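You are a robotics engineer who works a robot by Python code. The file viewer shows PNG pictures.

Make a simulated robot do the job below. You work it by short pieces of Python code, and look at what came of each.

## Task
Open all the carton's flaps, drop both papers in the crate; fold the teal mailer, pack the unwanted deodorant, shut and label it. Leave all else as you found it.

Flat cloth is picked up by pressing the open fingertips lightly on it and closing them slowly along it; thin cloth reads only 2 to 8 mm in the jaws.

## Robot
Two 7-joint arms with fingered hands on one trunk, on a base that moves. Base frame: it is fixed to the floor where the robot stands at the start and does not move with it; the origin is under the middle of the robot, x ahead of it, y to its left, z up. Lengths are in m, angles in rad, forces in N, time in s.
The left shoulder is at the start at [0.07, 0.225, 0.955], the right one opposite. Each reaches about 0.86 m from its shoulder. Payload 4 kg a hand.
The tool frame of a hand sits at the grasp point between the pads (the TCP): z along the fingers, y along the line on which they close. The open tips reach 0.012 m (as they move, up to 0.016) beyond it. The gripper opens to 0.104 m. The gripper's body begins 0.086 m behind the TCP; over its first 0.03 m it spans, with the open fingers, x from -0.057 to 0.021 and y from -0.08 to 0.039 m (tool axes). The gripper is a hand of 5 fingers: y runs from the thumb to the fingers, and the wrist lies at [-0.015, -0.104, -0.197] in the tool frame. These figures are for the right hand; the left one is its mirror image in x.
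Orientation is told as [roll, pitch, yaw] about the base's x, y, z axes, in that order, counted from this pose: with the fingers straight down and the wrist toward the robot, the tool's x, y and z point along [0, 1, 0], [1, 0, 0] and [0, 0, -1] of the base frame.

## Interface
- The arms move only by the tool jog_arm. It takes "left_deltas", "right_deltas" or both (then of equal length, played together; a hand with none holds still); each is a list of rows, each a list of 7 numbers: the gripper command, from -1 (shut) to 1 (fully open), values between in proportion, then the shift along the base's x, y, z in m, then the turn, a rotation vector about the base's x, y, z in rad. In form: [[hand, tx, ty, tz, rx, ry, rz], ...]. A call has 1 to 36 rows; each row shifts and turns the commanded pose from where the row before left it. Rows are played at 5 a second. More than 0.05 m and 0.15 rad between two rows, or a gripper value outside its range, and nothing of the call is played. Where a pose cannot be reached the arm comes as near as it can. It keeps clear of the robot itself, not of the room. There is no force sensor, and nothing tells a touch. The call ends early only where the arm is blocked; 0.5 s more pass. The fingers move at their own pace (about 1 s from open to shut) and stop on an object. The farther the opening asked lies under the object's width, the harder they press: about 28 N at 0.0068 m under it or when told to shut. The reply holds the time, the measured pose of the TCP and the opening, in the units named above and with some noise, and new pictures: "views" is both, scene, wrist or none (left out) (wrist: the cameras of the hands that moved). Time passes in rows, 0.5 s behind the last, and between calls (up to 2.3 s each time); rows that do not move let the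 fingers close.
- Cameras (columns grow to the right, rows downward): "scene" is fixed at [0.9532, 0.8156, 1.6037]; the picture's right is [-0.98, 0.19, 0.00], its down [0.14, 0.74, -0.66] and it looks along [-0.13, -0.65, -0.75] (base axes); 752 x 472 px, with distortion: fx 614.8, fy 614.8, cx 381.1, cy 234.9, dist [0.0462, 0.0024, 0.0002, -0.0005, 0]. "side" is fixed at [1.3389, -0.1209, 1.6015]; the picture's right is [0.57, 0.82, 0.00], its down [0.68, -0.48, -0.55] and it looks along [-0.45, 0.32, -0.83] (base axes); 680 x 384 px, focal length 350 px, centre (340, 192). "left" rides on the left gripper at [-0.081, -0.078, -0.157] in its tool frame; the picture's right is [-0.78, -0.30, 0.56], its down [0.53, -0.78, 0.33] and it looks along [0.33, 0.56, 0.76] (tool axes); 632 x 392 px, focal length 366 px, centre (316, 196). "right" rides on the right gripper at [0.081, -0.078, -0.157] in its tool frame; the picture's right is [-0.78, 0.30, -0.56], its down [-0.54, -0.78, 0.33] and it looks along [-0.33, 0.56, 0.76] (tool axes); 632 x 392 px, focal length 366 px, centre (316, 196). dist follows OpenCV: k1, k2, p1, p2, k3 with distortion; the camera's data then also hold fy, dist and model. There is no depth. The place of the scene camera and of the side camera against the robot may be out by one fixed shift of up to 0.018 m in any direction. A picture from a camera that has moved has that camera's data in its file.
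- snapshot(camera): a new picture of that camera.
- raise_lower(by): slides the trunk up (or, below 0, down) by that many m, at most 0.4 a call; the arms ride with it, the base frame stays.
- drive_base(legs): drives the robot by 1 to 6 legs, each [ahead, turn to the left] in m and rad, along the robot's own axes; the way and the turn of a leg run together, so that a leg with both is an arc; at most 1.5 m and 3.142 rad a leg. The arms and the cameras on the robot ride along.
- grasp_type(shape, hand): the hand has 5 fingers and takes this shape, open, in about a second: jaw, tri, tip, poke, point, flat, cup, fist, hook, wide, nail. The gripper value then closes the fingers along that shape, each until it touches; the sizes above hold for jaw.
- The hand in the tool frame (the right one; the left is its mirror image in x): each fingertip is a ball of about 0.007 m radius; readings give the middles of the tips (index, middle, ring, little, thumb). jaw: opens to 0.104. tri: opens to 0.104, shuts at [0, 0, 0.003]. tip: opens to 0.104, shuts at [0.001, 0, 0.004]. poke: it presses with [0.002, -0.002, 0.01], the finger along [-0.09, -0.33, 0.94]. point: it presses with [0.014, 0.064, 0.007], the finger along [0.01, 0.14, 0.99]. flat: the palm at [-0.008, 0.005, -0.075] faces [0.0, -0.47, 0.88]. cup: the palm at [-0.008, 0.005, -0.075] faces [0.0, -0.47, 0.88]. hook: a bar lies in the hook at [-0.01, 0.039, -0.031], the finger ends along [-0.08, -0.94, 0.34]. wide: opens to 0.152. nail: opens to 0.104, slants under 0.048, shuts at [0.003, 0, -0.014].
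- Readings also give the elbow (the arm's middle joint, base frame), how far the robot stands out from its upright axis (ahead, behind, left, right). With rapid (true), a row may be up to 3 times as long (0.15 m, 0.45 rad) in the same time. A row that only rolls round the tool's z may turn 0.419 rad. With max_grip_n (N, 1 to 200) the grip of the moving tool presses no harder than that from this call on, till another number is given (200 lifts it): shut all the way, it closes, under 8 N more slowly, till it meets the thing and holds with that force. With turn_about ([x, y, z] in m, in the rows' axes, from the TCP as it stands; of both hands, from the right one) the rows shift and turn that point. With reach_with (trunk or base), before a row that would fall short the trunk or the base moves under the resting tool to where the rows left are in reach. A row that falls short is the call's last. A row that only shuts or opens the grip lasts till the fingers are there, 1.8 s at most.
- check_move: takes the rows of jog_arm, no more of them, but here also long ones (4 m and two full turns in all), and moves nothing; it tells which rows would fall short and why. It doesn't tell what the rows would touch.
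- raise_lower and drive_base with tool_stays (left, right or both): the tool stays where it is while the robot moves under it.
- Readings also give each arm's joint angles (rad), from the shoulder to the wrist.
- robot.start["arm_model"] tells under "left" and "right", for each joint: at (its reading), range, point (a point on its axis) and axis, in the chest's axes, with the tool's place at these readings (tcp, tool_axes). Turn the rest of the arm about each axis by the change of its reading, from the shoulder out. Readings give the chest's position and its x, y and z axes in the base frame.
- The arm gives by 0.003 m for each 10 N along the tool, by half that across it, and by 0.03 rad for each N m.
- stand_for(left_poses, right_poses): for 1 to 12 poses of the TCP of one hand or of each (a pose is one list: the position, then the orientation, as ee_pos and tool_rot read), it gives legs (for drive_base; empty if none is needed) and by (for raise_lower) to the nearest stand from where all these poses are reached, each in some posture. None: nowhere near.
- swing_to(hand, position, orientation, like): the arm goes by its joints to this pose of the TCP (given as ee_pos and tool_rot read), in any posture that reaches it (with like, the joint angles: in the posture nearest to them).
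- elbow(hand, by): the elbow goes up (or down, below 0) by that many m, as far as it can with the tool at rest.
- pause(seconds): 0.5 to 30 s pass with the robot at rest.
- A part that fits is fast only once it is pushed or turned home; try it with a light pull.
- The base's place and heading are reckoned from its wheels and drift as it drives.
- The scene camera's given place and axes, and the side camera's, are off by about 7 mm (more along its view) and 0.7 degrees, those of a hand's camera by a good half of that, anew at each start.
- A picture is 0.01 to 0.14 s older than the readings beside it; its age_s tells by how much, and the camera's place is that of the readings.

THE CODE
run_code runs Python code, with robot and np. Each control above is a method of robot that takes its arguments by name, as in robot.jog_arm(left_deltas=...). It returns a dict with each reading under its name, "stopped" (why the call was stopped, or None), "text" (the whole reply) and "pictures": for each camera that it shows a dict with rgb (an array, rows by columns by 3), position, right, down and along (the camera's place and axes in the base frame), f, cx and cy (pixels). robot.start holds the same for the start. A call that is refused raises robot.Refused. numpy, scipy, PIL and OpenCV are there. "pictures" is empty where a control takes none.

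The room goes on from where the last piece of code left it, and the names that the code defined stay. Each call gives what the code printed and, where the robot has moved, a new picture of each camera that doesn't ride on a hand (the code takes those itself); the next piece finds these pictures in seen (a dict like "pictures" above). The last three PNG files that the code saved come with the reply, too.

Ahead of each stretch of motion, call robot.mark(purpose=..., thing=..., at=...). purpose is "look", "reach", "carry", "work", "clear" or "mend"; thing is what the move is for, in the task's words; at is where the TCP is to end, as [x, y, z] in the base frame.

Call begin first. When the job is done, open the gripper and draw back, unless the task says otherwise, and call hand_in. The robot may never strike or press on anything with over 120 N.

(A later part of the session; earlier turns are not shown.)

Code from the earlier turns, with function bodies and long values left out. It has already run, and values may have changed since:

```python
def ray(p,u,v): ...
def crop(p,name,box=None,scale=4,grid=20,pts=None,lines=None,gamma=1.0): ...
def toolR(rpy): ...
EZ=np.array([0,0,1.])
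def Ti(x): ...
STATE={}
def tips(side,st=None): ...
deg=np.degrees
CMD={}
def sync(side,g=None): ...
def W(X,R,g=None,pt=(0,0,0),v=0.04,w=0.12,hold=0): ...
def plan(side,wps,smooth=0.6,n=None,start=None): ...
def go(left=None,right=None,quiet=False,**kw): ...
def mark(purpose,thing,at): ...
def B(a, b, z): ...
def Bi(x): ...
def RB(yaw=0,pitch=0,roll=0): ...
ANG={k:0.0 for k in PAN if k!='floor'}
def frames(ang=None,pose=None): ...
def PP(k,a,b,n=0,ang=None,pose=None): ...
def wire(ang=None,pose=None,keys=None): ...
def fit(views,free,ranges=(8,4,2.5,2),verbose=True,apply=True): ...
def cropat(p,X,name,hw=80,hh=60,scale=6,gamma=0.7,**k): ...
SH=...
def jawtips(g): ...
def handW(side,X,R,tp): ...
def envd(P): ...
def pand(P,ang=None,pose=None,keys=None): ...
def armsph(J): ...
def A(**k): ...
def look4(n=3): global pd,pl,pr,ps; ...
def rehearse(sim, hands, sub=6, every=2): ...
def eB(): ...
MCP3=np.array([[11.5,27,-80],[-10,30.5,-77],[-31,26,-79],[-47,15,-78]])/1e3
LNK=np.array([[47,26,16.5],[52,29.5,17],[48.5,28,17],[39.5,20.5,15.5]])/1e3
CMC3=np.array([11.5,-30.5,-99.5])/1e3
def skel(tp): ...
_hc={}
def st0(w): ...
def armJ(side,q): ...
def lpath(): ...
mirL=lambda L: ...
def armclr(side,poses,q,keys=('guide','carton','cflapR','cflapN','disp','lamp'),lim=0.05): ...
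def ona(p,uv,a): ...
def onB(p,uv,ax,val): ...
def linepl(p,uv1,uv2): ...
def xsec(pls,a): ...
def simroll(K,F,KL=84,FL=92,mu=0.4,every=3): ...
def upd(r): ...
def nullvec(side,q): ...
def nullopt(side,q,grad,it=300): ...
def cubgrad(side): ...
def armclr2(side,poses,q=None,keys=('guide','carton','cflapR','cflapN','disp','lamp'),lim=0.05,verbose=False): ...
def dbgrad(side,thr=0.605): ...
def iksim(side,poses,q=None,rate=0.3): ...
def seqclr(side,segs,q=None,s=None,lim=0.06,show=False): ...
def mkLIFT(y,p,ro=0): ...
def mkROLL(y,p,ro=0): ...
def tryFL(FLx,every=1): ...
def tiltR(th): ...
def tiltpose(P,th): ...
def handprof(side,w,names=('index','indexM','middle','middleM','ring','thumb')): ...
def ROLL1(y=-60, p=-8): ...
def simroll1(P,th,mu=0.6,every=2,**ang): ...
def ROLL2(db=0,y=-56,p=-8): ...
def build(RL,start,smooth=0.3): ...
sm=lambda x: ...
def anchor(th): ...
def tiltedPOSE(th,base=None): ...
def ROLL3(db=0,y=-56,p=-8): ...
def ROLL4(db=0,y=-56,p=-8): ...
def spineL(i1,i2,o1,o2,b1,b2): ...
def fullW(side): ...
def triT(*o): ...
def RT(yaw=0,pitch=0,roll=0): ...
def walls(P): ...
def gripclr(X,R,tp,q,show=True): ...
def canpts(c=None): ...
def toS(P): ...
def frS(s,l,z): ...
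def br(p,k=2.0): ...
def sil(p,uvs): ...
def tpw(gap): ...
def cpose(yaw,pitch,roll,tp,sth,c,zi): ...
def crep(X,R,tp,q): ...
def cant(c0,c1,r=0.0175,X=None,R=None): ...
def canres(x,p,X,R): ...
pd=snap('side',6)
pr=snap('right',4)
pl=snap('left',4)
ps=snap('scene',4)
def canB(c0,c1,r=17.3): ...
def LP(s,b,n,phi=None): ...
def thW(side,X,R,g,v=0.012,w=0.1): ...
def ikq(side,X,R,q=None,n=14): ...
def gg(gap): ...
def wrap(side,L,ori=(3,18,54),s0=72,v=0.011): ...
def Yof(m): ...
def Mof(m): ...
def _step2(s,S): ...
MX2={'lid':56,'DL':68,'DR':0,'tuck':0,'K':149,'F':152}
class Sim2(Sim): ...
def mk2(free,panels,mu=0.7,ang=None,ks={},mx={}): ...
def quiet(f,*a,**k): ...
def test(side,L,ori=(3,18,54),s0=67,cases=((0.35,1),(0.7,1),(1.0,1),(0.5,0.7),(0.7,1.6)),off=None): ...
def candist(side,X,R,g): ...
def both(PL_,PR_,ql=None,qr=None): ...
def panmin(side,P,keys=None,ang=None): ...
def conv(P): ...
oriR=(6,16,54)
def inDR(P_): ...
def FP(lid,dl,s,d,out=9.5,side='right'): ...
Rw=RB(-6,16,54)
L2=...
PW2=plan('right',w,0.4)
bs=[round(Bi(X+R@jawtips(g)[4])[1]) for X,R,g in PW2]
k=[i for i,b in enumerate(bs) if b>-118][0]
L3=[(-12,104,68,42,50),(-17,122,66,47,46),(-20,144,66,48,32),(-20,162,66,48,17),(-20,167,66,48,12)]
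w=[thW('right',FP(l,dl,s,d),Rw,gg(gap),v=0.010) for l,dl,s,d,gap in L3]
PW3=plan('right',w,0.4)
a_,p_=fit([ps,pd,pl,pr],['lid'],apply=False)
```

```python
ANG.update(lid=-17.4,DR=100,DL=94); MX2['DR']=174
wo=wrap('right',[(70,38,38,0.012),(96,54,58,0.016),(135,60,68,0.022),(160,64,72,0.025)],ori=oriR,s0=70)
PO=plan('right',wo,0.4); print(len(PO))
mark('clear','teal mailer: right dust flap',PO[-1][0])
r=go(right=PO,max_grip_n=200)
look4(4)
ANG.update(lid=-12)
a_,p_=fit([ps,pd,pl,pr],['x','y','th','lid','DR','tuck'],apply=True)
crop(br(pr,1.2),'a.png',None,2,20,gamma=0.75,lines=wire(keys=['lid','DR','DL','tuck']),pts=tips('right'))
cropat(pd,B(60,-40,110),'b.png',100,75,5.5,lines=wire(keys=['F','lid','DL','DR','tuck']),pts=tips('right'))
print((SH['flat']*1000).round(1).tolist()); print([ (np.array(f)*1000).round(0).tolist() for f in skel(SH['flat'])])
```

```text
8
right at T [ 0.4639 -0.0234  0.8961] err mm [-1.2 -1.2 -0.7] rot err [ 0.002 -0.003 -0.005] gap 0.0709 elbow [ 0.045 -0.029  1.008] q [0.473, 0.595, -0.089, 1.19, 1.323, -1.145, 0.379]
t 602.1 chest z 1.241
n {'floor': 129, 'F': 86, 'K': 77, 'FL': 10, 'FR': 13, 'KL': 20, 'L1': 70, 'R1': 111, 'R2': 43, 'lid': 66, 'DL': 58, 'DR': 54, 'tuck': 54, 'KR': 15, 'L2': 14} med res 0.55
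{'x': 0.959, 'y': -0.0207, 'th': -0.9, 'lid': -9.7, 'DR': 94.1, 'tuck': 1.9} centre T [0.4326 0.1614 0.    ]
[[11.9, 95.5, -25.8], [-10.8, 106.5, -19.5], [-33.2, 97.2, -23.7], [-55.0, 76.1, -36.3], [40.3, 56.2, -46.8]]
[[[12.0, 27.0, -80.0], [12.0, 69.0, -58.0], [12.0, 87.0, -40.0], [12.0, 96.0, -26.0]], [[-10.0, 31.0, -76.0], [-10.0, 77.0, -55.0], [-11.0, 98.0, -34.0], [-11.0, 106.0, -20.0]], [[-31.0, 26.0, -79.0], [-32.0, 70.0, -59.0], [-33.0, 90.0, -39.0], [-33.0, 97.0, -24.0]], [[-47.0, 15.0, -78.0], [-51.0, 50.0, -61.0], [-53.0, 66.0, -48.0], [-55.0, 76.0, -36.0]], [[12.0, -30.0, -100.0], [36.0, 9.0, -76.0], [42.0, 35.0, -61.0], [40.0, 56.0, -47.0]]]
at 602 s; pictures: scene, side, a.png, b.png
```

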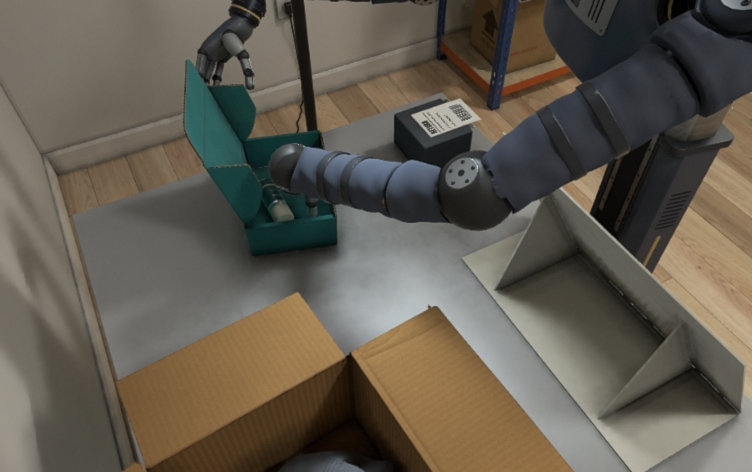

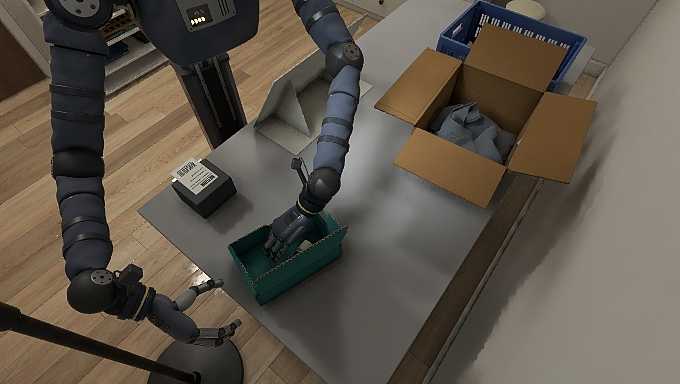

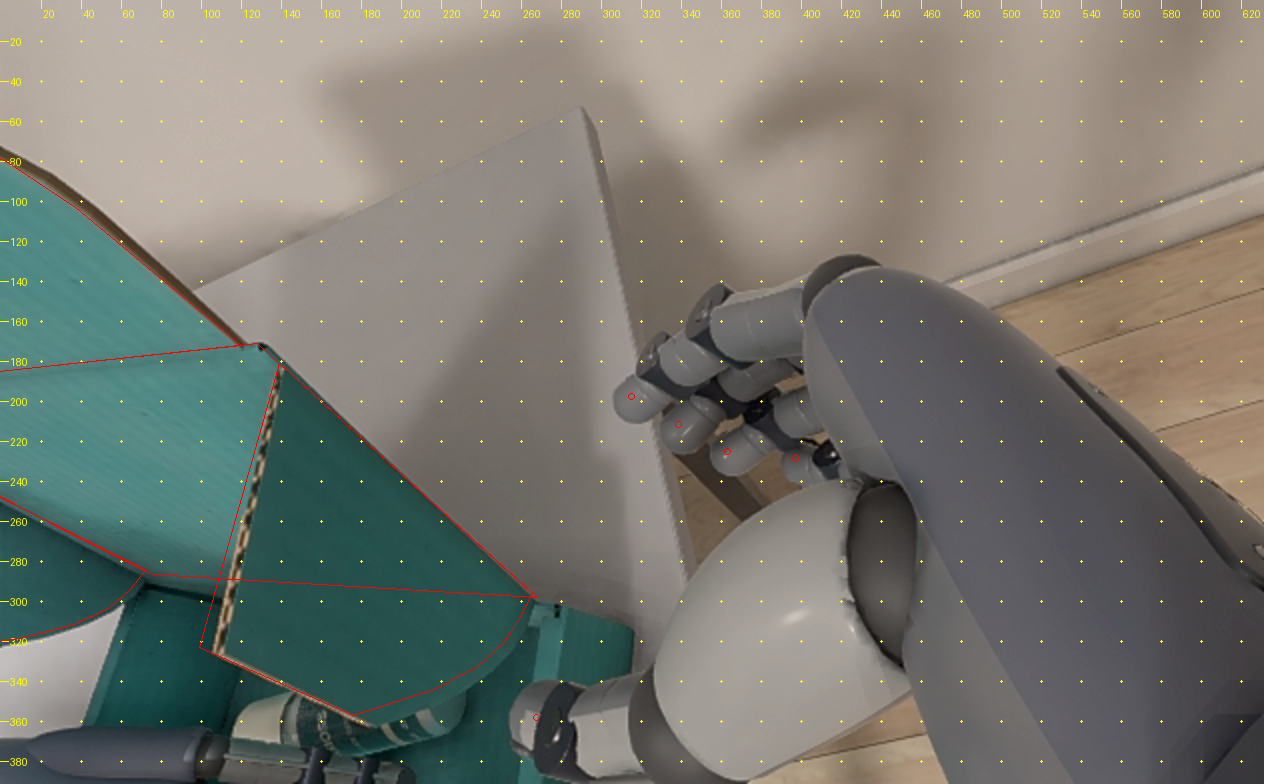

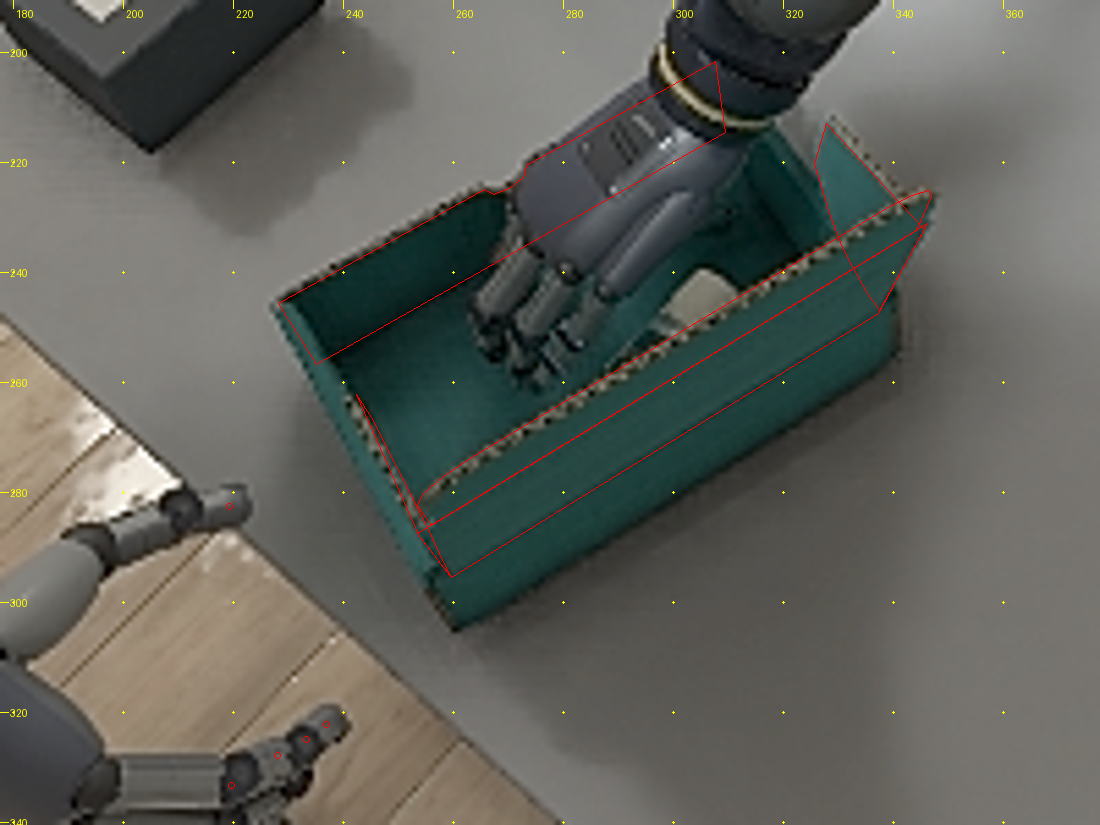

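```python
Rl,ol=frames()['lid']
def inLid(P_): q=(np.atleast_2d(P_)-ol)@Rl*1000; return np.c_[q[:,0]-142,q[:,1],q[:,2]].round(1)
def onLidn(p,uv,n):
    o,d=ray(p,*uv); a=((o-ol)@Rl); dd=d@Rl; t=(n/1000-a[2])/dd[2]; return inLid(o+t*d)[0]
print('DR corners',onLidn(pr,(109,327),59),onLidn(pr,(183,362.5),59),'hinge',onLidn(pr,(141,182),1),onLidn(pr,(264,299),1))
print('wall inner top edge',onB(pr,(267,330),2,71.4),onB(pr,(261,385),2,71.4),'outer',onB(pr,(279,330),2,71.4))
print('DL corners',onLidn(pd,(328.5,212),59),'hinge',onLidn(pd,(345,230),0),'DR',onLidn(pd,(241.3,263),59))
crop(br(pr,1.4),'a.png',(90,160,330,392),4.5,20,gamma=0.75,lines=wire(keys=['DR','R2']))
def phiA(phi,tau,**k): return A(lid=180-ANG['K']-phi,tuck=tau,**k)
def TKP(phi,tau,c,out=0,b=0): return PP('tuck',287+c,b,-out,phiA(phi,tau))
PM=SH['flat'][1]
for nm,Xm,pit in (('edge',TKP(103,2,63)+np.array([0.015,0,0]),-2),('t60',TKP(97,60,50,8),-20),('p70',TKP(70,70,45,8),-20),('p40',TKP(40,68,42,8),-20),('p20',TKP(18,102,38,8),-20),('p20',TKP(18,102,38,8),-5)):
    for yaw in (0,15):
        R=RB(yaw,pit,0); X=Xm-R@PM; q,J,e=ikq('right',X,R)
        S,L=handW('right',X,R,SH['flat']); A_=armsph(J); S=np.r_[S,A_]; L=np.r_[L,['arm']*len(A_)]; D=envd(S[:,:3])
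        print(nm,yaw,pit,Bi(Xm).round(0),q.round(2),round(e,4),'wrist',Ti(J[5]).round(3),'elb',Ti(J[3]).round(3),' '.join('%s/%s %.0f'%(k,L[(d-S[:,3]).argmin()],1000*(d-S[:,3]).min()) for k,d in D.items() if (d-S[:,3]).min()<0.07))
```

```text
DR corners [ 114.2 -102.7   59. ] [ 54.9 -96.8  59. ] hinge [ 138.3 -107.1    1. ] [   0.8 -102.2    1. ]
wall inner top edge [  57.  -109.2   71.4] [  22.6 -110.7   71.4] outer [  57.8 -118.6   71.4]
DL corners [122.1 102.2  59. ] hinge [166.5  98.2   0. ] DR [ 116.3 -103.2   59. ]
edge 0 -2 [139.   0. 272.] [ 0.92  0.52 -0.89  1.86  0.48 -1.64  0.98] 0.0001 wrist [0.357 0.181 1.192] elb [ 0.149 -0.017  1.074] 
edge 15 -2 [139.   0. 272.] [ 0.85  0.63 -0.78  1.88  0.65 -1.47  0.66] 0.0001 wrist [0.348 0.125 1.192] elb [ 0.116 -0.043  1.072] 
t60 0 -20 [ 61.   0. 249.] [ 0.32  0.41 -0.69  2.17 -0.2  -1.47  0.85] 0.0001 wrist [0.243 0.217 1.094] elb [0.029 0.041 0.955] 
t60 15 -20 [ 61.   0. 249.] [ 0.24  0.57 -0.52  2.21  0.12 -1.21  0.61] 0.0 wrist [0.232 0.15  1.094] elb [-0.01   0.001  0.97 ] 
p70 0 -20 [-16.   0. 213.] [ 0.01  0.37 -0.68  2.31 -0.44 -1.4   0.83] 0.0002 wrist [0.17  0.24  1.058] elb [-0.059  0.074  0.93 ] 
p70 15 -20 [-16.   0. 213.] [-0.08  0.54 -0.49  2.36 -0.08 -1.14  0.61] 0.0 wrist [0.159 0.174 1.058] elb [-0.094  0.028  0.953] 
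p40 0 -20 [-73.   0. 150.] [-0.31  0.31 -0.64  2.27 -0.67 -1.13  0.87] 0.0 wrist [0.115 0.258 0.994] elb [-0.154  0.115  0.934] guide/cam 61
p40 15 -20 [-73.   0. 150.] [-0.41  0.42 -0.42  2.32 -0.28 -0.86  0.55] 0.0 wrist [0.104 0.191 0.994] elb [-0.184  0.083  0.954] 
p20 0 -20 [-71.  -0.  77.] [-0.42  0.17 -0.5   2.04 -0.77 -0.83  0.89] 0.0001 wrist [0.117 0.257 0.922] elb [-0.179  0.164  0.936] table/middle 70 disp/wrist 19 guide/cam 62
p20 15 -20 [-71.  -0.  77.] [-0.47  0.28 -0.34  2.08 -0.29 -0.6   0.45] 0.0 wrist [0.106 0.19  0.922] elb [-0.198  0.13   0.948] table/middle 70 disp/wrist 16
p20 0 -5 [-71.  -0.  77.] [-0.15  0.38 -0.7   2.18 -0.37 -1.34  0.89] 0.0 wrist [0.149 0.247 0.985] elb [-0.108  0.081  0.932] table/middle 70 disp/wrist 65
p20 15 -5 [-71.  -0.  77.] [-0.22  0.52 -0.55  2.22 -0.09 -1.12  0.62] 0.0 wrist [0.139 0.189 0.985] elb [-0.133  0.044  0.952] table/middle 70 disp/wrist 63
at 602 s; pictures: a.png
```

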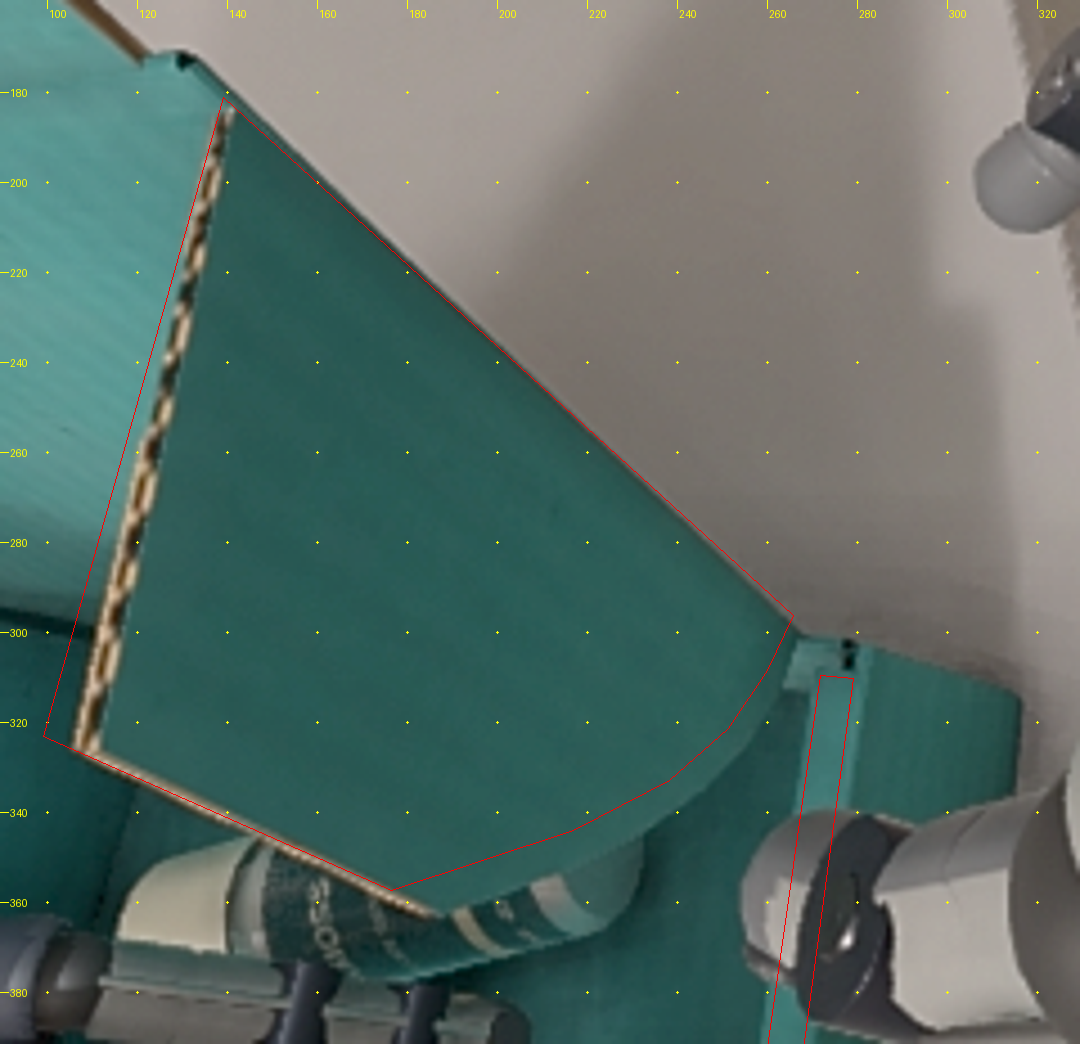

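```python
PHI=180-ANG['K']-ANG['lid']; E0=TKP(PHI,ANG['tuck'],63); print(PHI,Bi(E0))
Rt=RB(6,-3,0)
Xhov=E0+(B(34,0,30)-B(0,0,0))-Rt@PM; print(Bi(Xhov))
w=[W(B(70,-195,215),RB(-3,12,44),0.5,v=0.04,w=0.13),W(B(45,-120,290),RB(3,3,18),0.8,v=0.04,w=0.13),W(Xhov+0.008*EZ,Rt,1,v=0.035,w=0.13)]
P=plan('right',w,0.6); print(len(P),panmin('right',P),armclr('right',P,None,lim=0.08),both([tuple(CMD['left'][:2])+(1,)],P))
```

```text
103.7604687277879 [126.3619  -0.     271.5079]
[ 54.4765  -0.2695 276.4608]
12 tuck/middle@11:9 ('', np.float64(0.0001), array([ 1.0011,  0.5585, -0.8588,  1.8192,  0.6011, -1.5788,  0.8363]), np.float64(0.09085772795061253)) [(110, 11, 'wrist', 'thumb'), (114, 10, 'wrist', 'thumb'), (133, 9, 'wrist', 'thumb')]
at 602 s; pictures: none, as the robot has not moved
```

```python
w[-1]['X']=Xhov+0.014*EZ
P=plan('right',w,0.6)
mark('reach','teal mailer: tuck flap',E0-Rt@PM)
r=go(right=P)
r=upd(robot.grasp_type(shape='flat',hand='right')); sync('right',1.0)
look4(4)
X=np.array(STATE['right_ee_pos']); R=toolR(STATE['right_tool_rot'])
Ls=[X+np.array(f)@R.T for f in skel(SH['flat'])]
print((np.array(STATE['right_fingertips'])*1000).round(1).tolist())
crop(br(pr,1.2),'a.png',None,2,20,gamma=0.75,lines=wire(keys=['lid','tuck'])+Ls)
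cropat(pd,X+R@PM,'b.png',70,55,8,lines=wire(keys=['lid','tuck'])+Ls)
cropat(ps,E0,'c.png',90,70,6,lines=wire(keys=['lid','tuck'])+Ls)
```

```text
right at T [0.4822 0.1442 1.0388] err mm [-2.  -1.  -1.7] rot err [ 0.002 -0.008 -0.001] gap 0.0973 elbow [ 0.154 -0.012  1.073] q [0.916, 0.487, -0.723, 1.831, 0.517, -1.644, 0.745]
t 604.9 chest z 1.241
[[10.6, 92.0, -19.6], [-9.9, 102.1, -15.0], [-31.9, 94.1, -20.5], [-53.2, 72.2, -32.2], [47.5, 52.0, -43.9]]
at 606 s; pictures: scene, side, a.png, b.png, c.png
```

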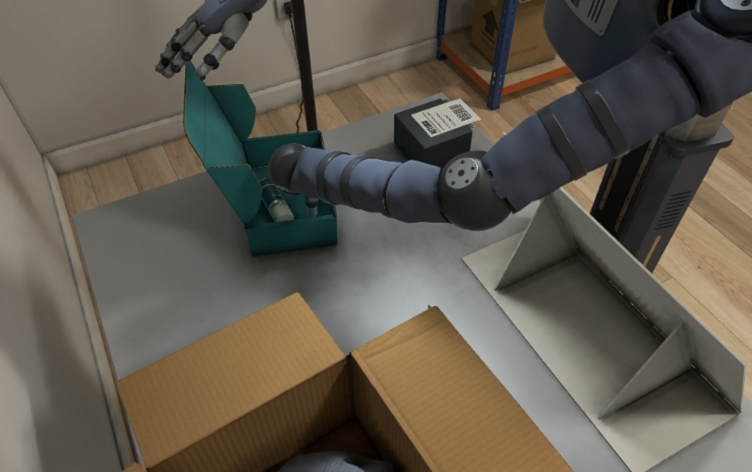

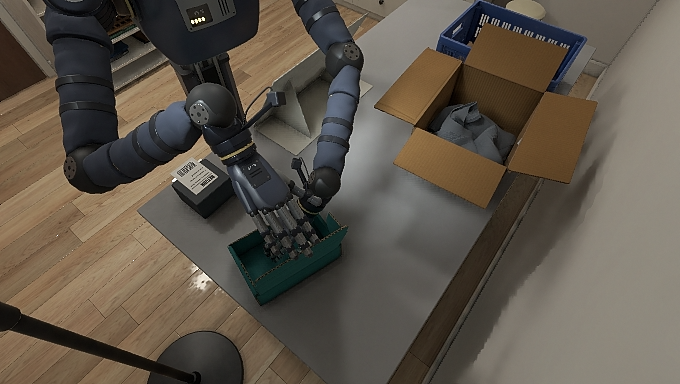

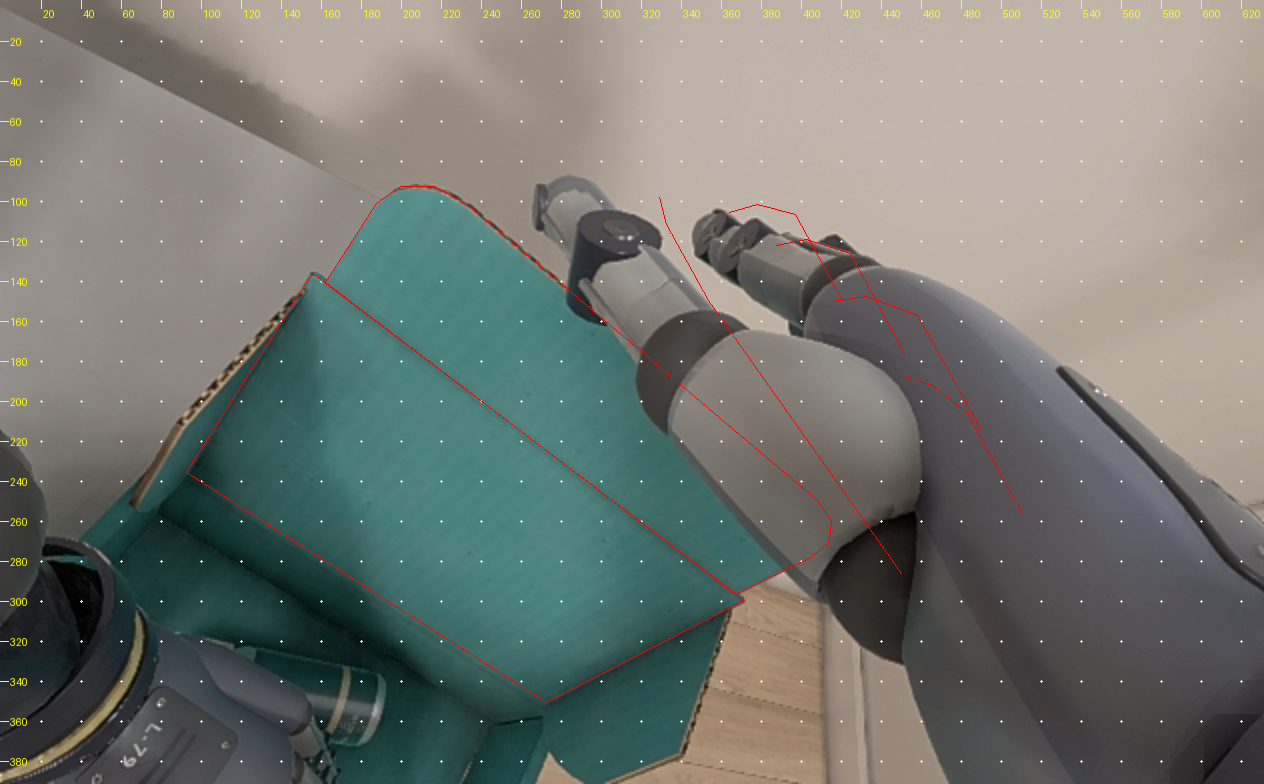

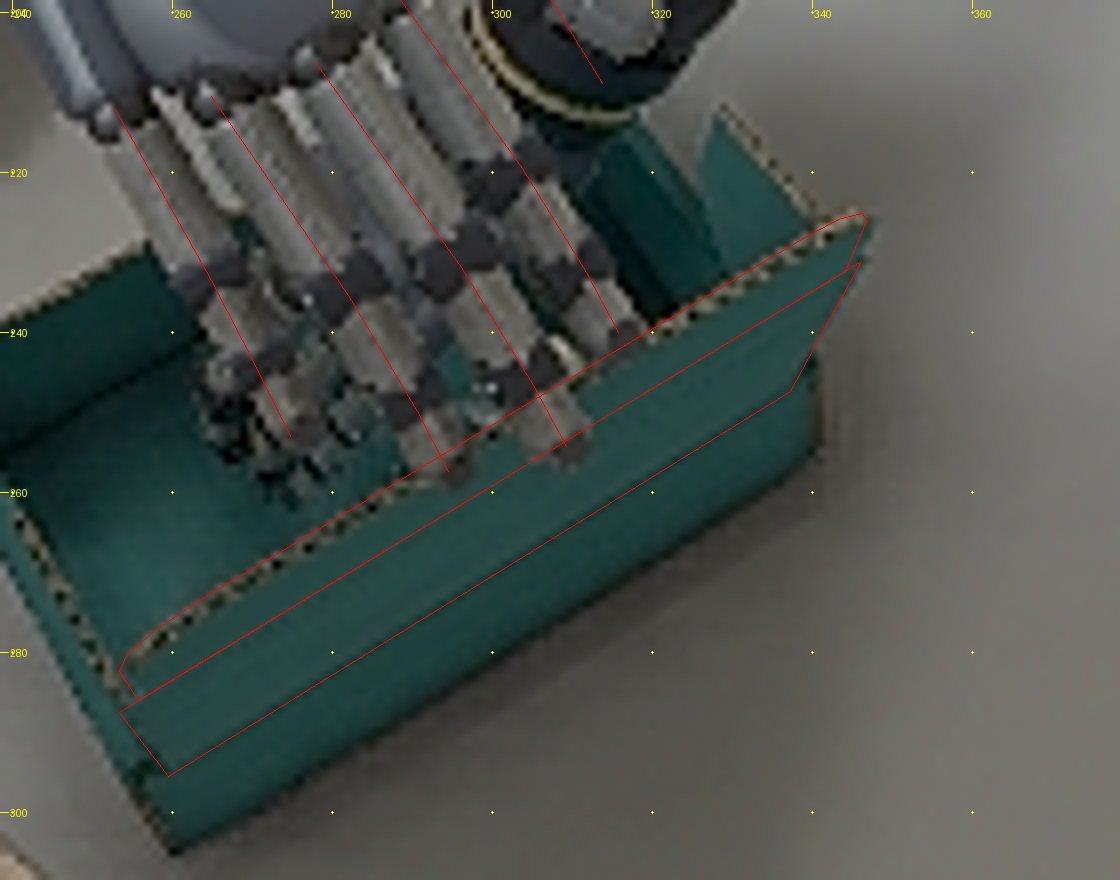

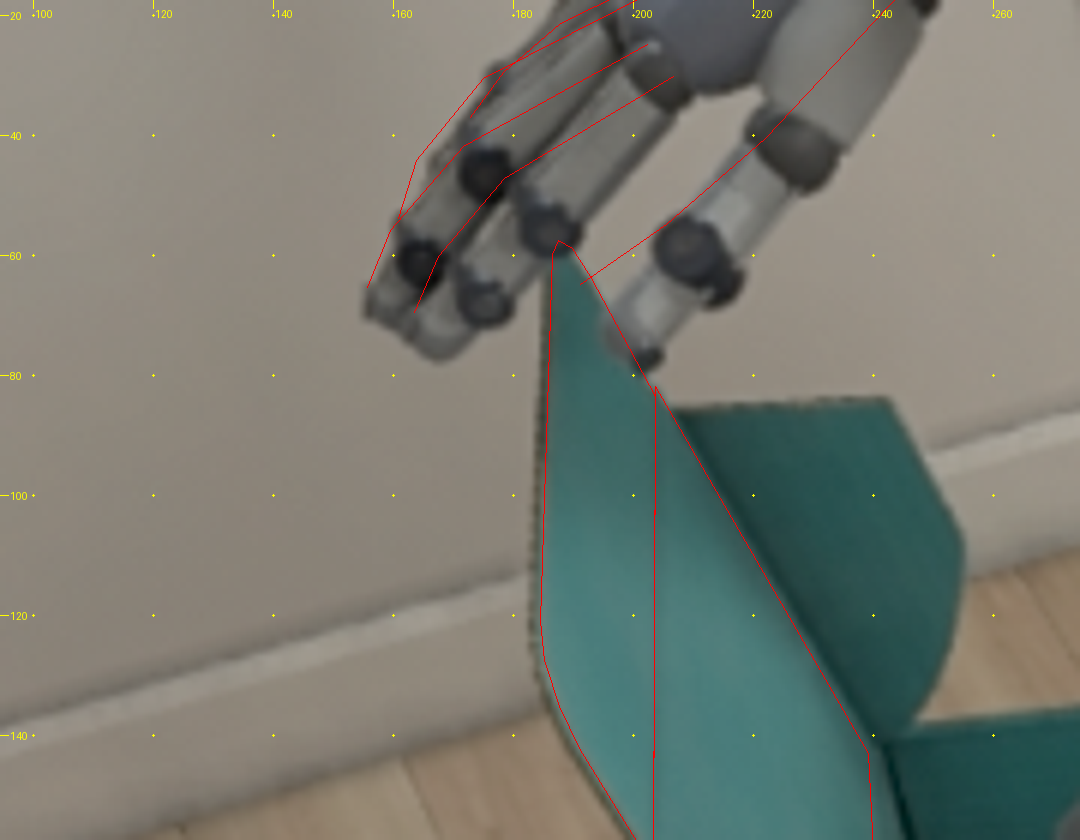

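```python
r=upd(robot.pause(seconds=0.5)); tpF=np.array(STATE['right_fingertips']); print((tpF*1000).round(1).tolist())
X=np.array(STATE['right_ee_pos']); R=toolR(STATE['right_tool_rot'])
look4(4)
Ls=[X+np.array([MCP3[i],tpF[i]])@R.T for i in range(4)]+[X+np.array([CMC3,tpF[4]])@R.T]
crop(br(pr,1.2),'a.png',(240,60,470,260),5,20,gamma=0.75,lines=Ls,pts=tips('right'))
cropat(ps,X+R@tpF[1]+np.array([-0.04,0,0.02]),'c.png',60,45,9,lines=Ls,pts=tips('right'))
for nm,a,b in (('idx DIP',None,(175,68)),):
    pass
print(MCP3,LNK)
```

```text
[[10.7, 90.9, -17.9], [-10.8, 106.1, -20.4], [-33.0, 98.6, -24.1], [-54.9, 75.4, -35.7], [41.0, 57.0, -47.3]]
[[ 0.0115  0.027  -0.08  ]
 [-0.01    0.0313 -0.0765]
 [-0.031   0.026  -0.079 ]
 [-0.047   0.015  -0.078 ]] [[0.047  0.026  0.0165]
 [0.051  0.029  0.017 ]
 [0.0485 0.028  0.017 ]
 [0.0395 0.0205 0.0155]]
at 606 s; pictures: scene, side, a.png, c.png
```

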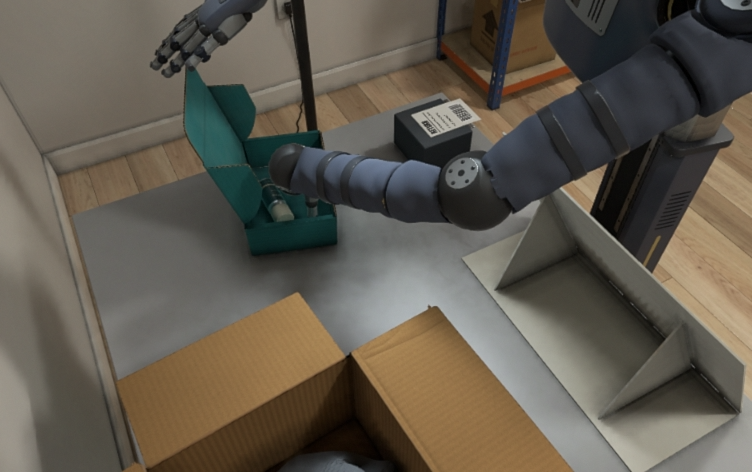

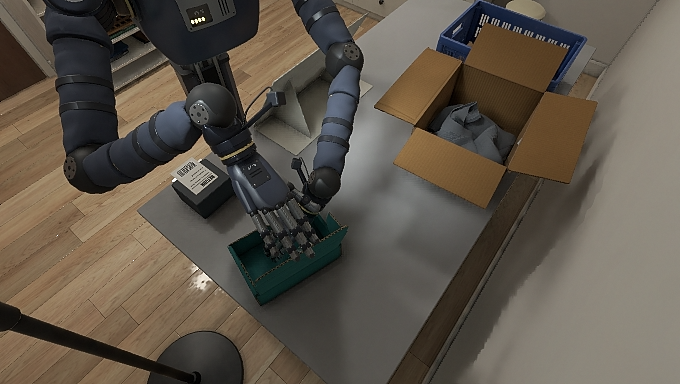

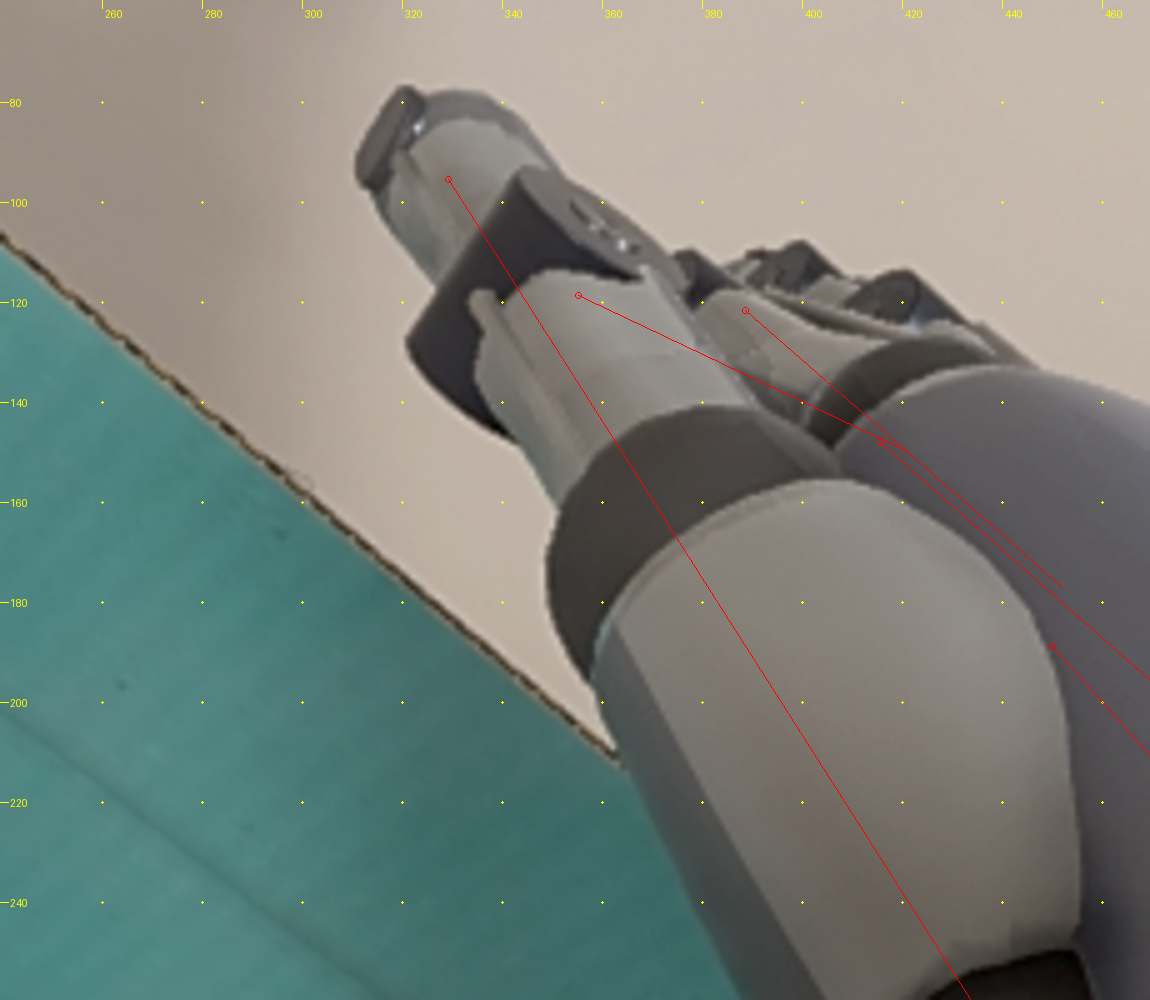

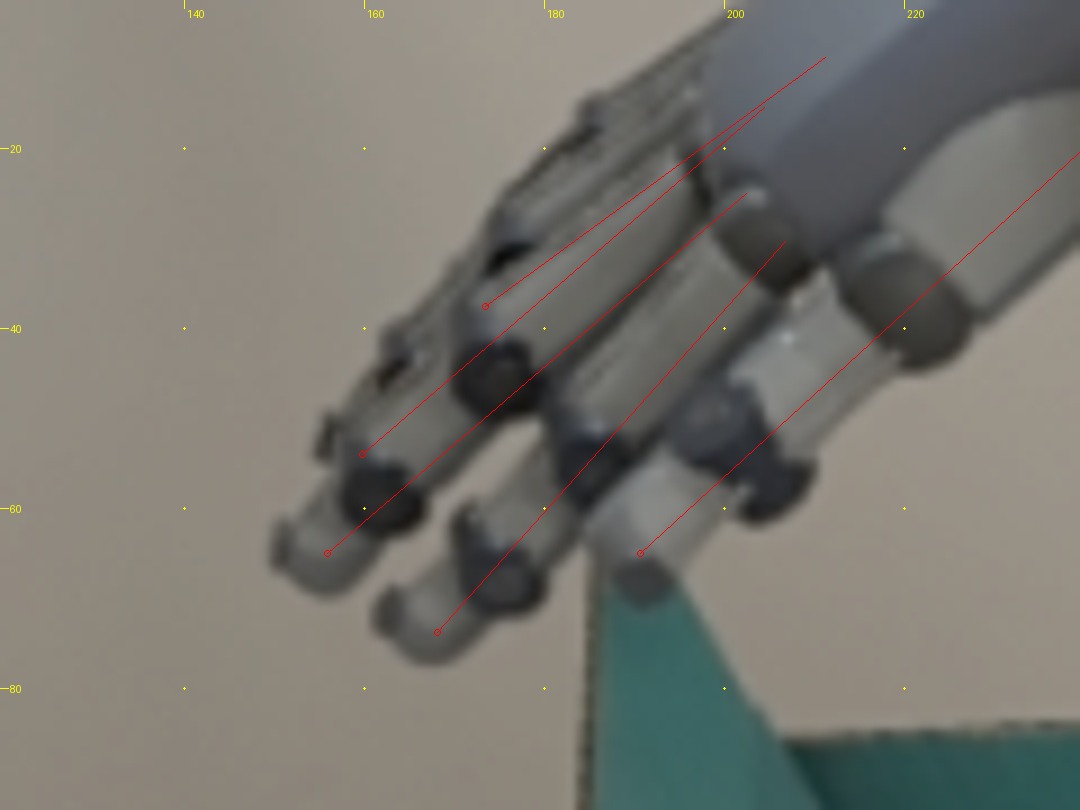

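```python
_skel0=skel
def skel(tp):
    tp=np.array(tp)
    if tp[4][1]>0.04:
        F_=[np.array([MCP3[i]+(tp[i]-MCP3[i])*f for f in (0,LNK[i][0]/LNK[i].sum(),LNK[i][:2].sum()/LNK[i].sum(),1)]) for i in range(4)]
        F_.append(np.array([CMC3+(tp[4]-CMC3)*f for f in (0,0.48,0.77,1)])); return F_
    return _skel0(tp)
_hc.clear()
tpF0=SH['flat']; dM=(tpF0[1]-MCP3[1]); dM/=np.linalg.norm(dM); nM=np.array([0,-dM[2],dM[1]]); print(dM,deg(np.arctan2(dM[2],dM[1])))
TH0=deg(np.arctan2(dM[2],dM[1]))
def edgeW(phi,tau,theta,e=15,gap=0,yaw=3,v=0.006,b=0,dr=0):
    R=RB(yaw,theta-TH0,0); E=TKP(phi,tau,63,0,b)
    return W(E,R,1,pt=PM-e/1000*dM+(0.0082+gap/1000)*nM,v=v,w=0.06)
def faceW(phi,tau,c,theta,yaw=3,v=0.012,b=0,out=8.3):
    return W(TKP(phi,tau,c,out,b),RB(yaw,theta-TH0,0),1,pt=PM,v=v,w=0.06)
w0=edgeW(PHI+2.5,2,34,gap=2)
T1=[edgeW(PHI,2,34,gap=0.5,v=0.006),edgeW(96,2,34,gap=-2.5,v=0.007),edgeW(95,22,29,gap=-1.5,v=0.007),edgeW(95,42,24,gap=-1,v=0.008),edgeW(94,62,20,v=0.009),faceW(92,76,49,18)]
P1=plan('right',T1,0.4,start=st0(w0)); print(len(P1))
def mk3(mu,kl=1,kt=1,rt=2):
    s=mk2(['lid','tuck'],['lid','tuck'],mu=mu,ks={'lid':kl,'tuck':kt},ang=A(tuck=rt)); return s
for mu,kl,kt,rt,tp_ in ((0.7,1,1,2,tpF0),(0.4,1,1.5,0,tpF0),(0.7,0.7,1.5,0,tpF)):
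    sim=mk3(mu,kl,kt,rt); print('--',mu,kl,kt,rt)
    res=rehearse(sim,[('right',[tuple(st0(w0))]+P1,tp_)],every=2)
```

```text
[-0.0085  0.7969  0.604 ] 37.161353103146865
18
-- 0.7 1 1 2
0 lid -10 tuck 2 | F [0 0 0] 
2 lid -9 tuck 2 | F [ 0  0 -1] tuck/Rindex 1
4 lid -7 tuck 7 | F [ -2   0 -11] tuck/Rindex 7, tuck/Rring 4
6 lid -4 tuck 10 | F [ -1   0 -12] tuck/Rindex 7, tuck/Rring 4
8 lid 0 tuck 12 | F [ -1   0 -12] tuck/Rindex 7, tuck/RringM 1, tuck/Rring 4
10 lid 4 tuck 13 | F [  0   0 -11] tuck/Rindex 5, tuck/RringM 2, tuck/Rring 3
12 lid 5 tuck 27 | F [ 0  0 -8] tuck/RindexM 1, tuck/Rindex 3, tuck/RringM 2, tuck/Rring 1, tuck/Rlittle 2
14 lid 5 tuck 43 | F [ 1  0 -6] tuck/RindexM 1, tuck/Rindex 1, tuck/RringM 1, tuck/Rlittle 3
16 lid 7 tuck 57 | F [ 1 -1 -5] tuck/RringM 1, tuck/Rlittle 4
18 lid 9 tuck 66 | F [ 1 -1 -4] tuck/Rlittle 5
rest {'lid': -10, 'tuck': 30}
-- 0.4 1 1.5 0
0 lid -10 tuck 0 | F [0 0 0] 
2 lid -9 tuck 0 | F [ 0  0 -1] tuck/Rindex 2
4 lid -4 tuck 1 | F [-1  0 -3] tuck/Rindex 3, tuck/Rring 1
6 lid -0 tuck 1 | F [-1  0 -1] tuck/Rindex 1
8 lid 4 tuck 2 | F [-1  0 -2] tuck/Rindex 2, tuck/RringM 0, tuck/Rring 0
10 lid 8 tuck 2 | F [-1  0 -3] tuck/RindexM 1, tuck/Rindex 2
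12 lid 15 tuck 4 | F [ 0  0 -5] tuck/Rlittle 5
14 lid 22 tuck 5 | F [ 1  0 -6] tuck/RlittleM 6, tuck/Rthumb 1
16 lid 19 tuck 34 | F [ 3 -1 -9] tuck/RlittleM 5, tuck/Rthumb 6
18 lid 20 tuck 45 | F [ 3 -1 -8] tuck/RlittleM 3, tuck/Rthumb 6
rest {'lid': -10, 'tuck': 19}
-- 0.7 0.7 1.5 0
0 lid -6 tuck 0 | F [0 0 0] 
2 lid -4 tuck 0 | F [0 0 0] tuck/RindexM 1
4 lid -0 tuck 1 | F [0 0 0] tuck/RindexM 0
6 lid 4 tuck 1 | F [0 0 0] tuck/RindexM 0
8 lid 7 tuck 1 | F [ 0  0 -1] tuck/RindexM 1
10 lid 11 tuck 2 | F [ 0  0 -1] tuck/RindexM 1
12 lid 17 tuck 3 | F [ 0  0 -4] tuck/RindexM 4
14 lid 23 tuck 4 | F [ 3  0 -9] tuck/RindexP 3, tuck/RindexM 5, tuck/Rthumb 2
16 lid 21 tuck 30 | F [  4  -1 -10] tuck/RlittleM 1, tuck/Rthumb 10
18 lid 24 tuck 38 | F [ 4  0 -8] tuck/Rthumb 9
rest {'lid': -7, 'tuck': 15}
at 606 s; pictures: none, as the robot has not moved
```

```python
BP=-10
def mkT1(gaps=(2.0,-1.0,-0.5,0,0.5),th=(24,16,10,8,8),e=14):
    return [edgeW(PHI+0.5,2,th[0],e,gaps[0]+1.5,b=BP,v=0.006),edgeW(96.5,2,th[1],e,gaps[1],b=BP,v=0.007),edgeW(95.5,22,th[2],e,gaps[2]+1,b=BP,v=0.007),edgeW(95,42,th[3],e,gaps[3]+2,b=BP,v=0.008),edgeW(94,62,th[4],e,gaps[4]+2,b=BP,v=0.009)]
w0=edgeW(PHI+2.0,2,25,14,gap=14,b=BP)
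P1=plan('right',mkT1(),0.4,start=st0(w0)); print(len(P1))
def bothF(PL_,PR_,tpR,ql=None,qr=None):
    n=max(len(PL_),len(PR_)); PL_=PL_+[PL_[-1]]*(n-len(PL_)); PR_=PR_+[PR_[-1]]*(n-len(PR_)); ol=iksim('left',PL_,ql); orr=iksim('right',PR_,qr); out=[]
    for i in range(n):
        Sl,Ll=handW('left',*PL_[i][:2],jawtips(PL_[i][2])); Sr,Lr=handW('right',*PR_[i][:2],tpR)
        Al=armsph(ol[i][1]); Ar=armsph(orr[i][1]); Sl=np.r_[Sl,Al]; Sr=np.r_[Sr,Ar]; Ll=np.r_[Ll,['arm']*len(Al)]; Lr=np.r_[Lr,['arm']*len(Ar)]
        D=np.linalg.norm(Sl[:,None,:3]-Sr[None,:,:3],axis=2)-Sl[:,None,3]-Sr[None,:,3]; i1,i2=np.unravel_index(D.argmin(),D.shape); out.append((round(1000*D.min()),i,str(Ll[i1]),str(Lr[i2])))
    return sorted(out)[:3],orr[-1][0].round(2),round(max(o[2] for o in orr+ol),4)
LA=(np.array(STATE['left_ee_pos']),toolR(STATE['left_tool_rot']),1)
P0_=plan('right',[dict(w0,v=0.02,w=0.1)],0.4)
print(bothF([LA],P0_+P1,tpF0))
for mu,kl,kt,rt,tp_ in ((0.7,1,1,2,tpF0),(0.4,1,1.5,0,tpF0),(0.7,0.7,1.5,0,tpF0),(0.7,0.7,1.5,-1,tpF0)):
    sim=mk3(mu,kl,kt,rt); 
    res=quiet(rehearse,sim,[('right',[tuple(st0(w0))]+P1,tp_)],every=2); print(mu,kl,kt,rt,[(round(r['lid']),round(r['tuck'])) for r in res])
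```

```text
18
([(57, 21, 'wrist', 'thumb'), (58, 20, 'wrist', 'thumb'), (61, 19, 'wrist', 'thumb')], array([ 0.44,  0.69, -0.98,  2.2 , -0.31, -1.32,  1.21]), np.float64(0.0002))
0.7 1 1 2 [(-10, 2), (-10, 2), (-10, 2), (-10, 2), (-9, 2), (-9, 6), (-8, 12), (-8, 16), (-7, 19), (-6, 22), (-4, 24), (-3, 25), (-2, 30), (-2, 35), (-1, 40), (-1, 47), (0, 54), (0, 59), (1, 60)]
0.4 1 1.5 0 [(-10, 0), (-10, 0), (-10, 0), (-10, 0), (-9, 0), (-7, 1), (-7, 7), (-7, 12), (-7, 18), (-6, 21), (-5, 23), (-3, 24), (-3, 29), (-2, 35), (-2, 40), (-1, 47), (-1, 54), (0, 60), (0, 61)]
0.7 0.7 1.5 0 [(-10, 0), (-10, 0), (-10, 0), (-10, 0), (-9, 0), (-7, 0), (-7, 7), (-7, 12), (-7, 17), (-6, 21), (-5, 23), (-3, 24), (-3, 29), (-3, 35), (-2, 40), (-2, 47), (-1, 54), (-1, 60), (0, 61)]
0.7 0.7 1.5 -1 [(-10, -1), (-10, -1), (-10, -1), (-10, -1), (-9, -1), (-7, -2), (-3, -7), (0, -12), (3, -17), (6, -20), (9, -22), (11, -24), (15, -29), (18, -35), (22, -40), (26, -47), (30, -54), (34, -60), (35, -61)]
at 606 s; pictures: none, as the robot has not moved
```

```python
def mkT1(e=15):
    return [edgeW(PHI+0.5,2,42,e,3.0,b=BP,v=0.007),edgeW(93,3,40,e,2.0,b=BP,v=0.009),edgeW(93.5,10,24,e,-1.5,b=BP,v=0.004),edgeW(94.5,26,12,e,0.5,b=BP,v=0.005),edgeW(94.5,44,8,e,2,b=BP,v=0.008),edgeW(94,62,8,e,2.5,b=BP,v=0.009)]
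w0=edgeW(PHI+2.5,2,42,15,gap=9,b=BP)
T1=mkT1()
for x in T1: x['w']=0.08
P1=plan('right',T1,0.4,start=st0(w0)); print(len(P1))
for mu,kl,kt,rt,dz in ((0.7,1,1,2,0),(0.4,1,1.5,0,0),(0.7,0.7,1.5,-1,0),(0.7,0.7,1.5,0,2.5),(0.7,0.7,1.5,0,-2.5),(0.45,0.7,1.5,1,2.5)):
    sim=mk3(mu,kl,kt,rt); PP_=[(X+dz/1000*EZ,R,g) for X,R,g in [tuple(st0(w0))]+P1]
    res=quiet(rehearse,sim,[('right',PP_,tpF0)],every=2); print(mu,kl,kt,rt,dz,[(round(r['lid']),round(r['tuck'])) for r in res])
P0_=plan('right',[dict(w0,v=0.02,w=0.1)],0.4); print(bothF([LA],P0_+P1,tpF0))
for X,R,g in P0_:
    S,L=handW('right',X,R,tpF); d=pand(S[:,:3],None,None,['tuck'])['tuck']-S[:,3]; print(round(1000*d.min(),1),L[d.argmin()],end='; ')
```

```text
19
0.7 1 1 2 0 [(-10, 2), (-10, 2), (-10, 2), (-9, 2), (-7, 3), (-4, 3), (-2, 3), (0, 4), (2, 4), (2, 6), (2, 8), (2, 12), (2, 17), (3, 21), (3, 27), (3, 34), (4, 40), (4, 48), (4, 54), (5, 56)]
0.4 1 1.5 0 0 [(-10, 0), (-10, 0), (-10, 0), (-8, 0), (-6, 0), (-3, 1), (-1, 1), (1, 1), (2, 1), (3, 2), (5, 2), (6, 3), (7, 4), (7, 11), (6, 22), (6, 31), (6, 38), (6, 46), (6, 52), (6, 54)]
0.7 0.7 1.5 -1 0 [(-10, -1), (-10, -1), (-10, -1), (-8, -1), (-6, -1), (-3, -1), (-1, 0), (2, 0), (3, 0), (4, 0), (5, 0), (4, 5), (4, 12), (4, 18), (4, 26), (4, 33), (4, 39), (4, 47), (5, 54), (5, 55)]
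0.7 0.7 1.5 0 2.5 [(-10, 0), (-10, 0), (-10, 0), (-10, 0), (-7, 0), (-5, 1), (-2, 1), (0, 1), (1, 1), (2, 1), (3, 2), (3, 4), (3, 8), (4, 12), (3, 22), (3, 30), (3, 37), (3, 46), (3, 53), (3, 55)]
0.7 0.7 1.5 0 -2.5 [(-10, 0), (-10, 0), (-10, 0), (-8, 0), (-6, 1), (-3, 1), (0, 1), (2, 1), (4, 1), (4, 2), (5, 4), (4, 12), (3, 18), (4, 23), (4, 30), (4, 36), (5, 42), (5, 50), (5, 56), (6, 57)]
0.45 0.7 1.5 1 2.5 [(-10, 1), (-10, 1), (-10, 1), (-10, 1), (-8, 1), (-5, 2), (-2, 2), (0, 2), (1, 2), (2, 2), (3, 2), (4, 3), (6, 4), (6, 8), (5, 19), (4, 28), (4, 36), (4, 45), (5, 51), (5, 53)]
([(57, 22, 'wrist', 'thumb'), (58, 21, 'wrist', 'thumb'), (62, 20, 'wrist', 'thumb')], array([ 0.69,  0.78, -1.27,  2.2 , -0.25, -1.38,  1.42]), np.float64(0.0002))
32.2 index; 17.6 index; 5.6 index; 2.8 index;
at 606 s; pictures: none, as the robot has not moved
```

```python
w0=edgeW(PHI+2.5,2,42,15,gap=13,b=BP)
P0_=plan('right',[dict(w0,v=0.015,w=0.1)],0.4)
r=go(right=P0_)
tpF=np.array(STATE['right_fingertips']); print((tpF*1000).round(1).tolist())
look4(3)
X=np.array(STATE['right_ee_pos']); R=toolR(STATE['right_tool_rot'])
Ls=[X+np.array([MCP3[i],tpF[i]])@R.T for i in range(4)]
cropat(ps,E0,'c.png',60,50,9,lines=Ls+wire(keys=['tuck']),pts=tips('right'))
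```

```text
right at T [0.4822 0.1422 1.0144] err mm [ 0.9  0.4 -0.2] rot err [0.001 0.004 0.004] gap 0.0003 elbow [ 0.165 -0.001  1.074] q [0.934, 0.442, -0.726, 1.707, 0.569, -1.709, 0.742]
t 607.8 chest z 1.241
[[10.8, 93.4, -20.3], [-10.8, 106.1, -20.4], [-33.0, 98.6, -24.1], [-54.9, 75.4, -35.7], [41.9, 55.9, -46.7]]
at 608 s; pictures: scene, side, c.png
```

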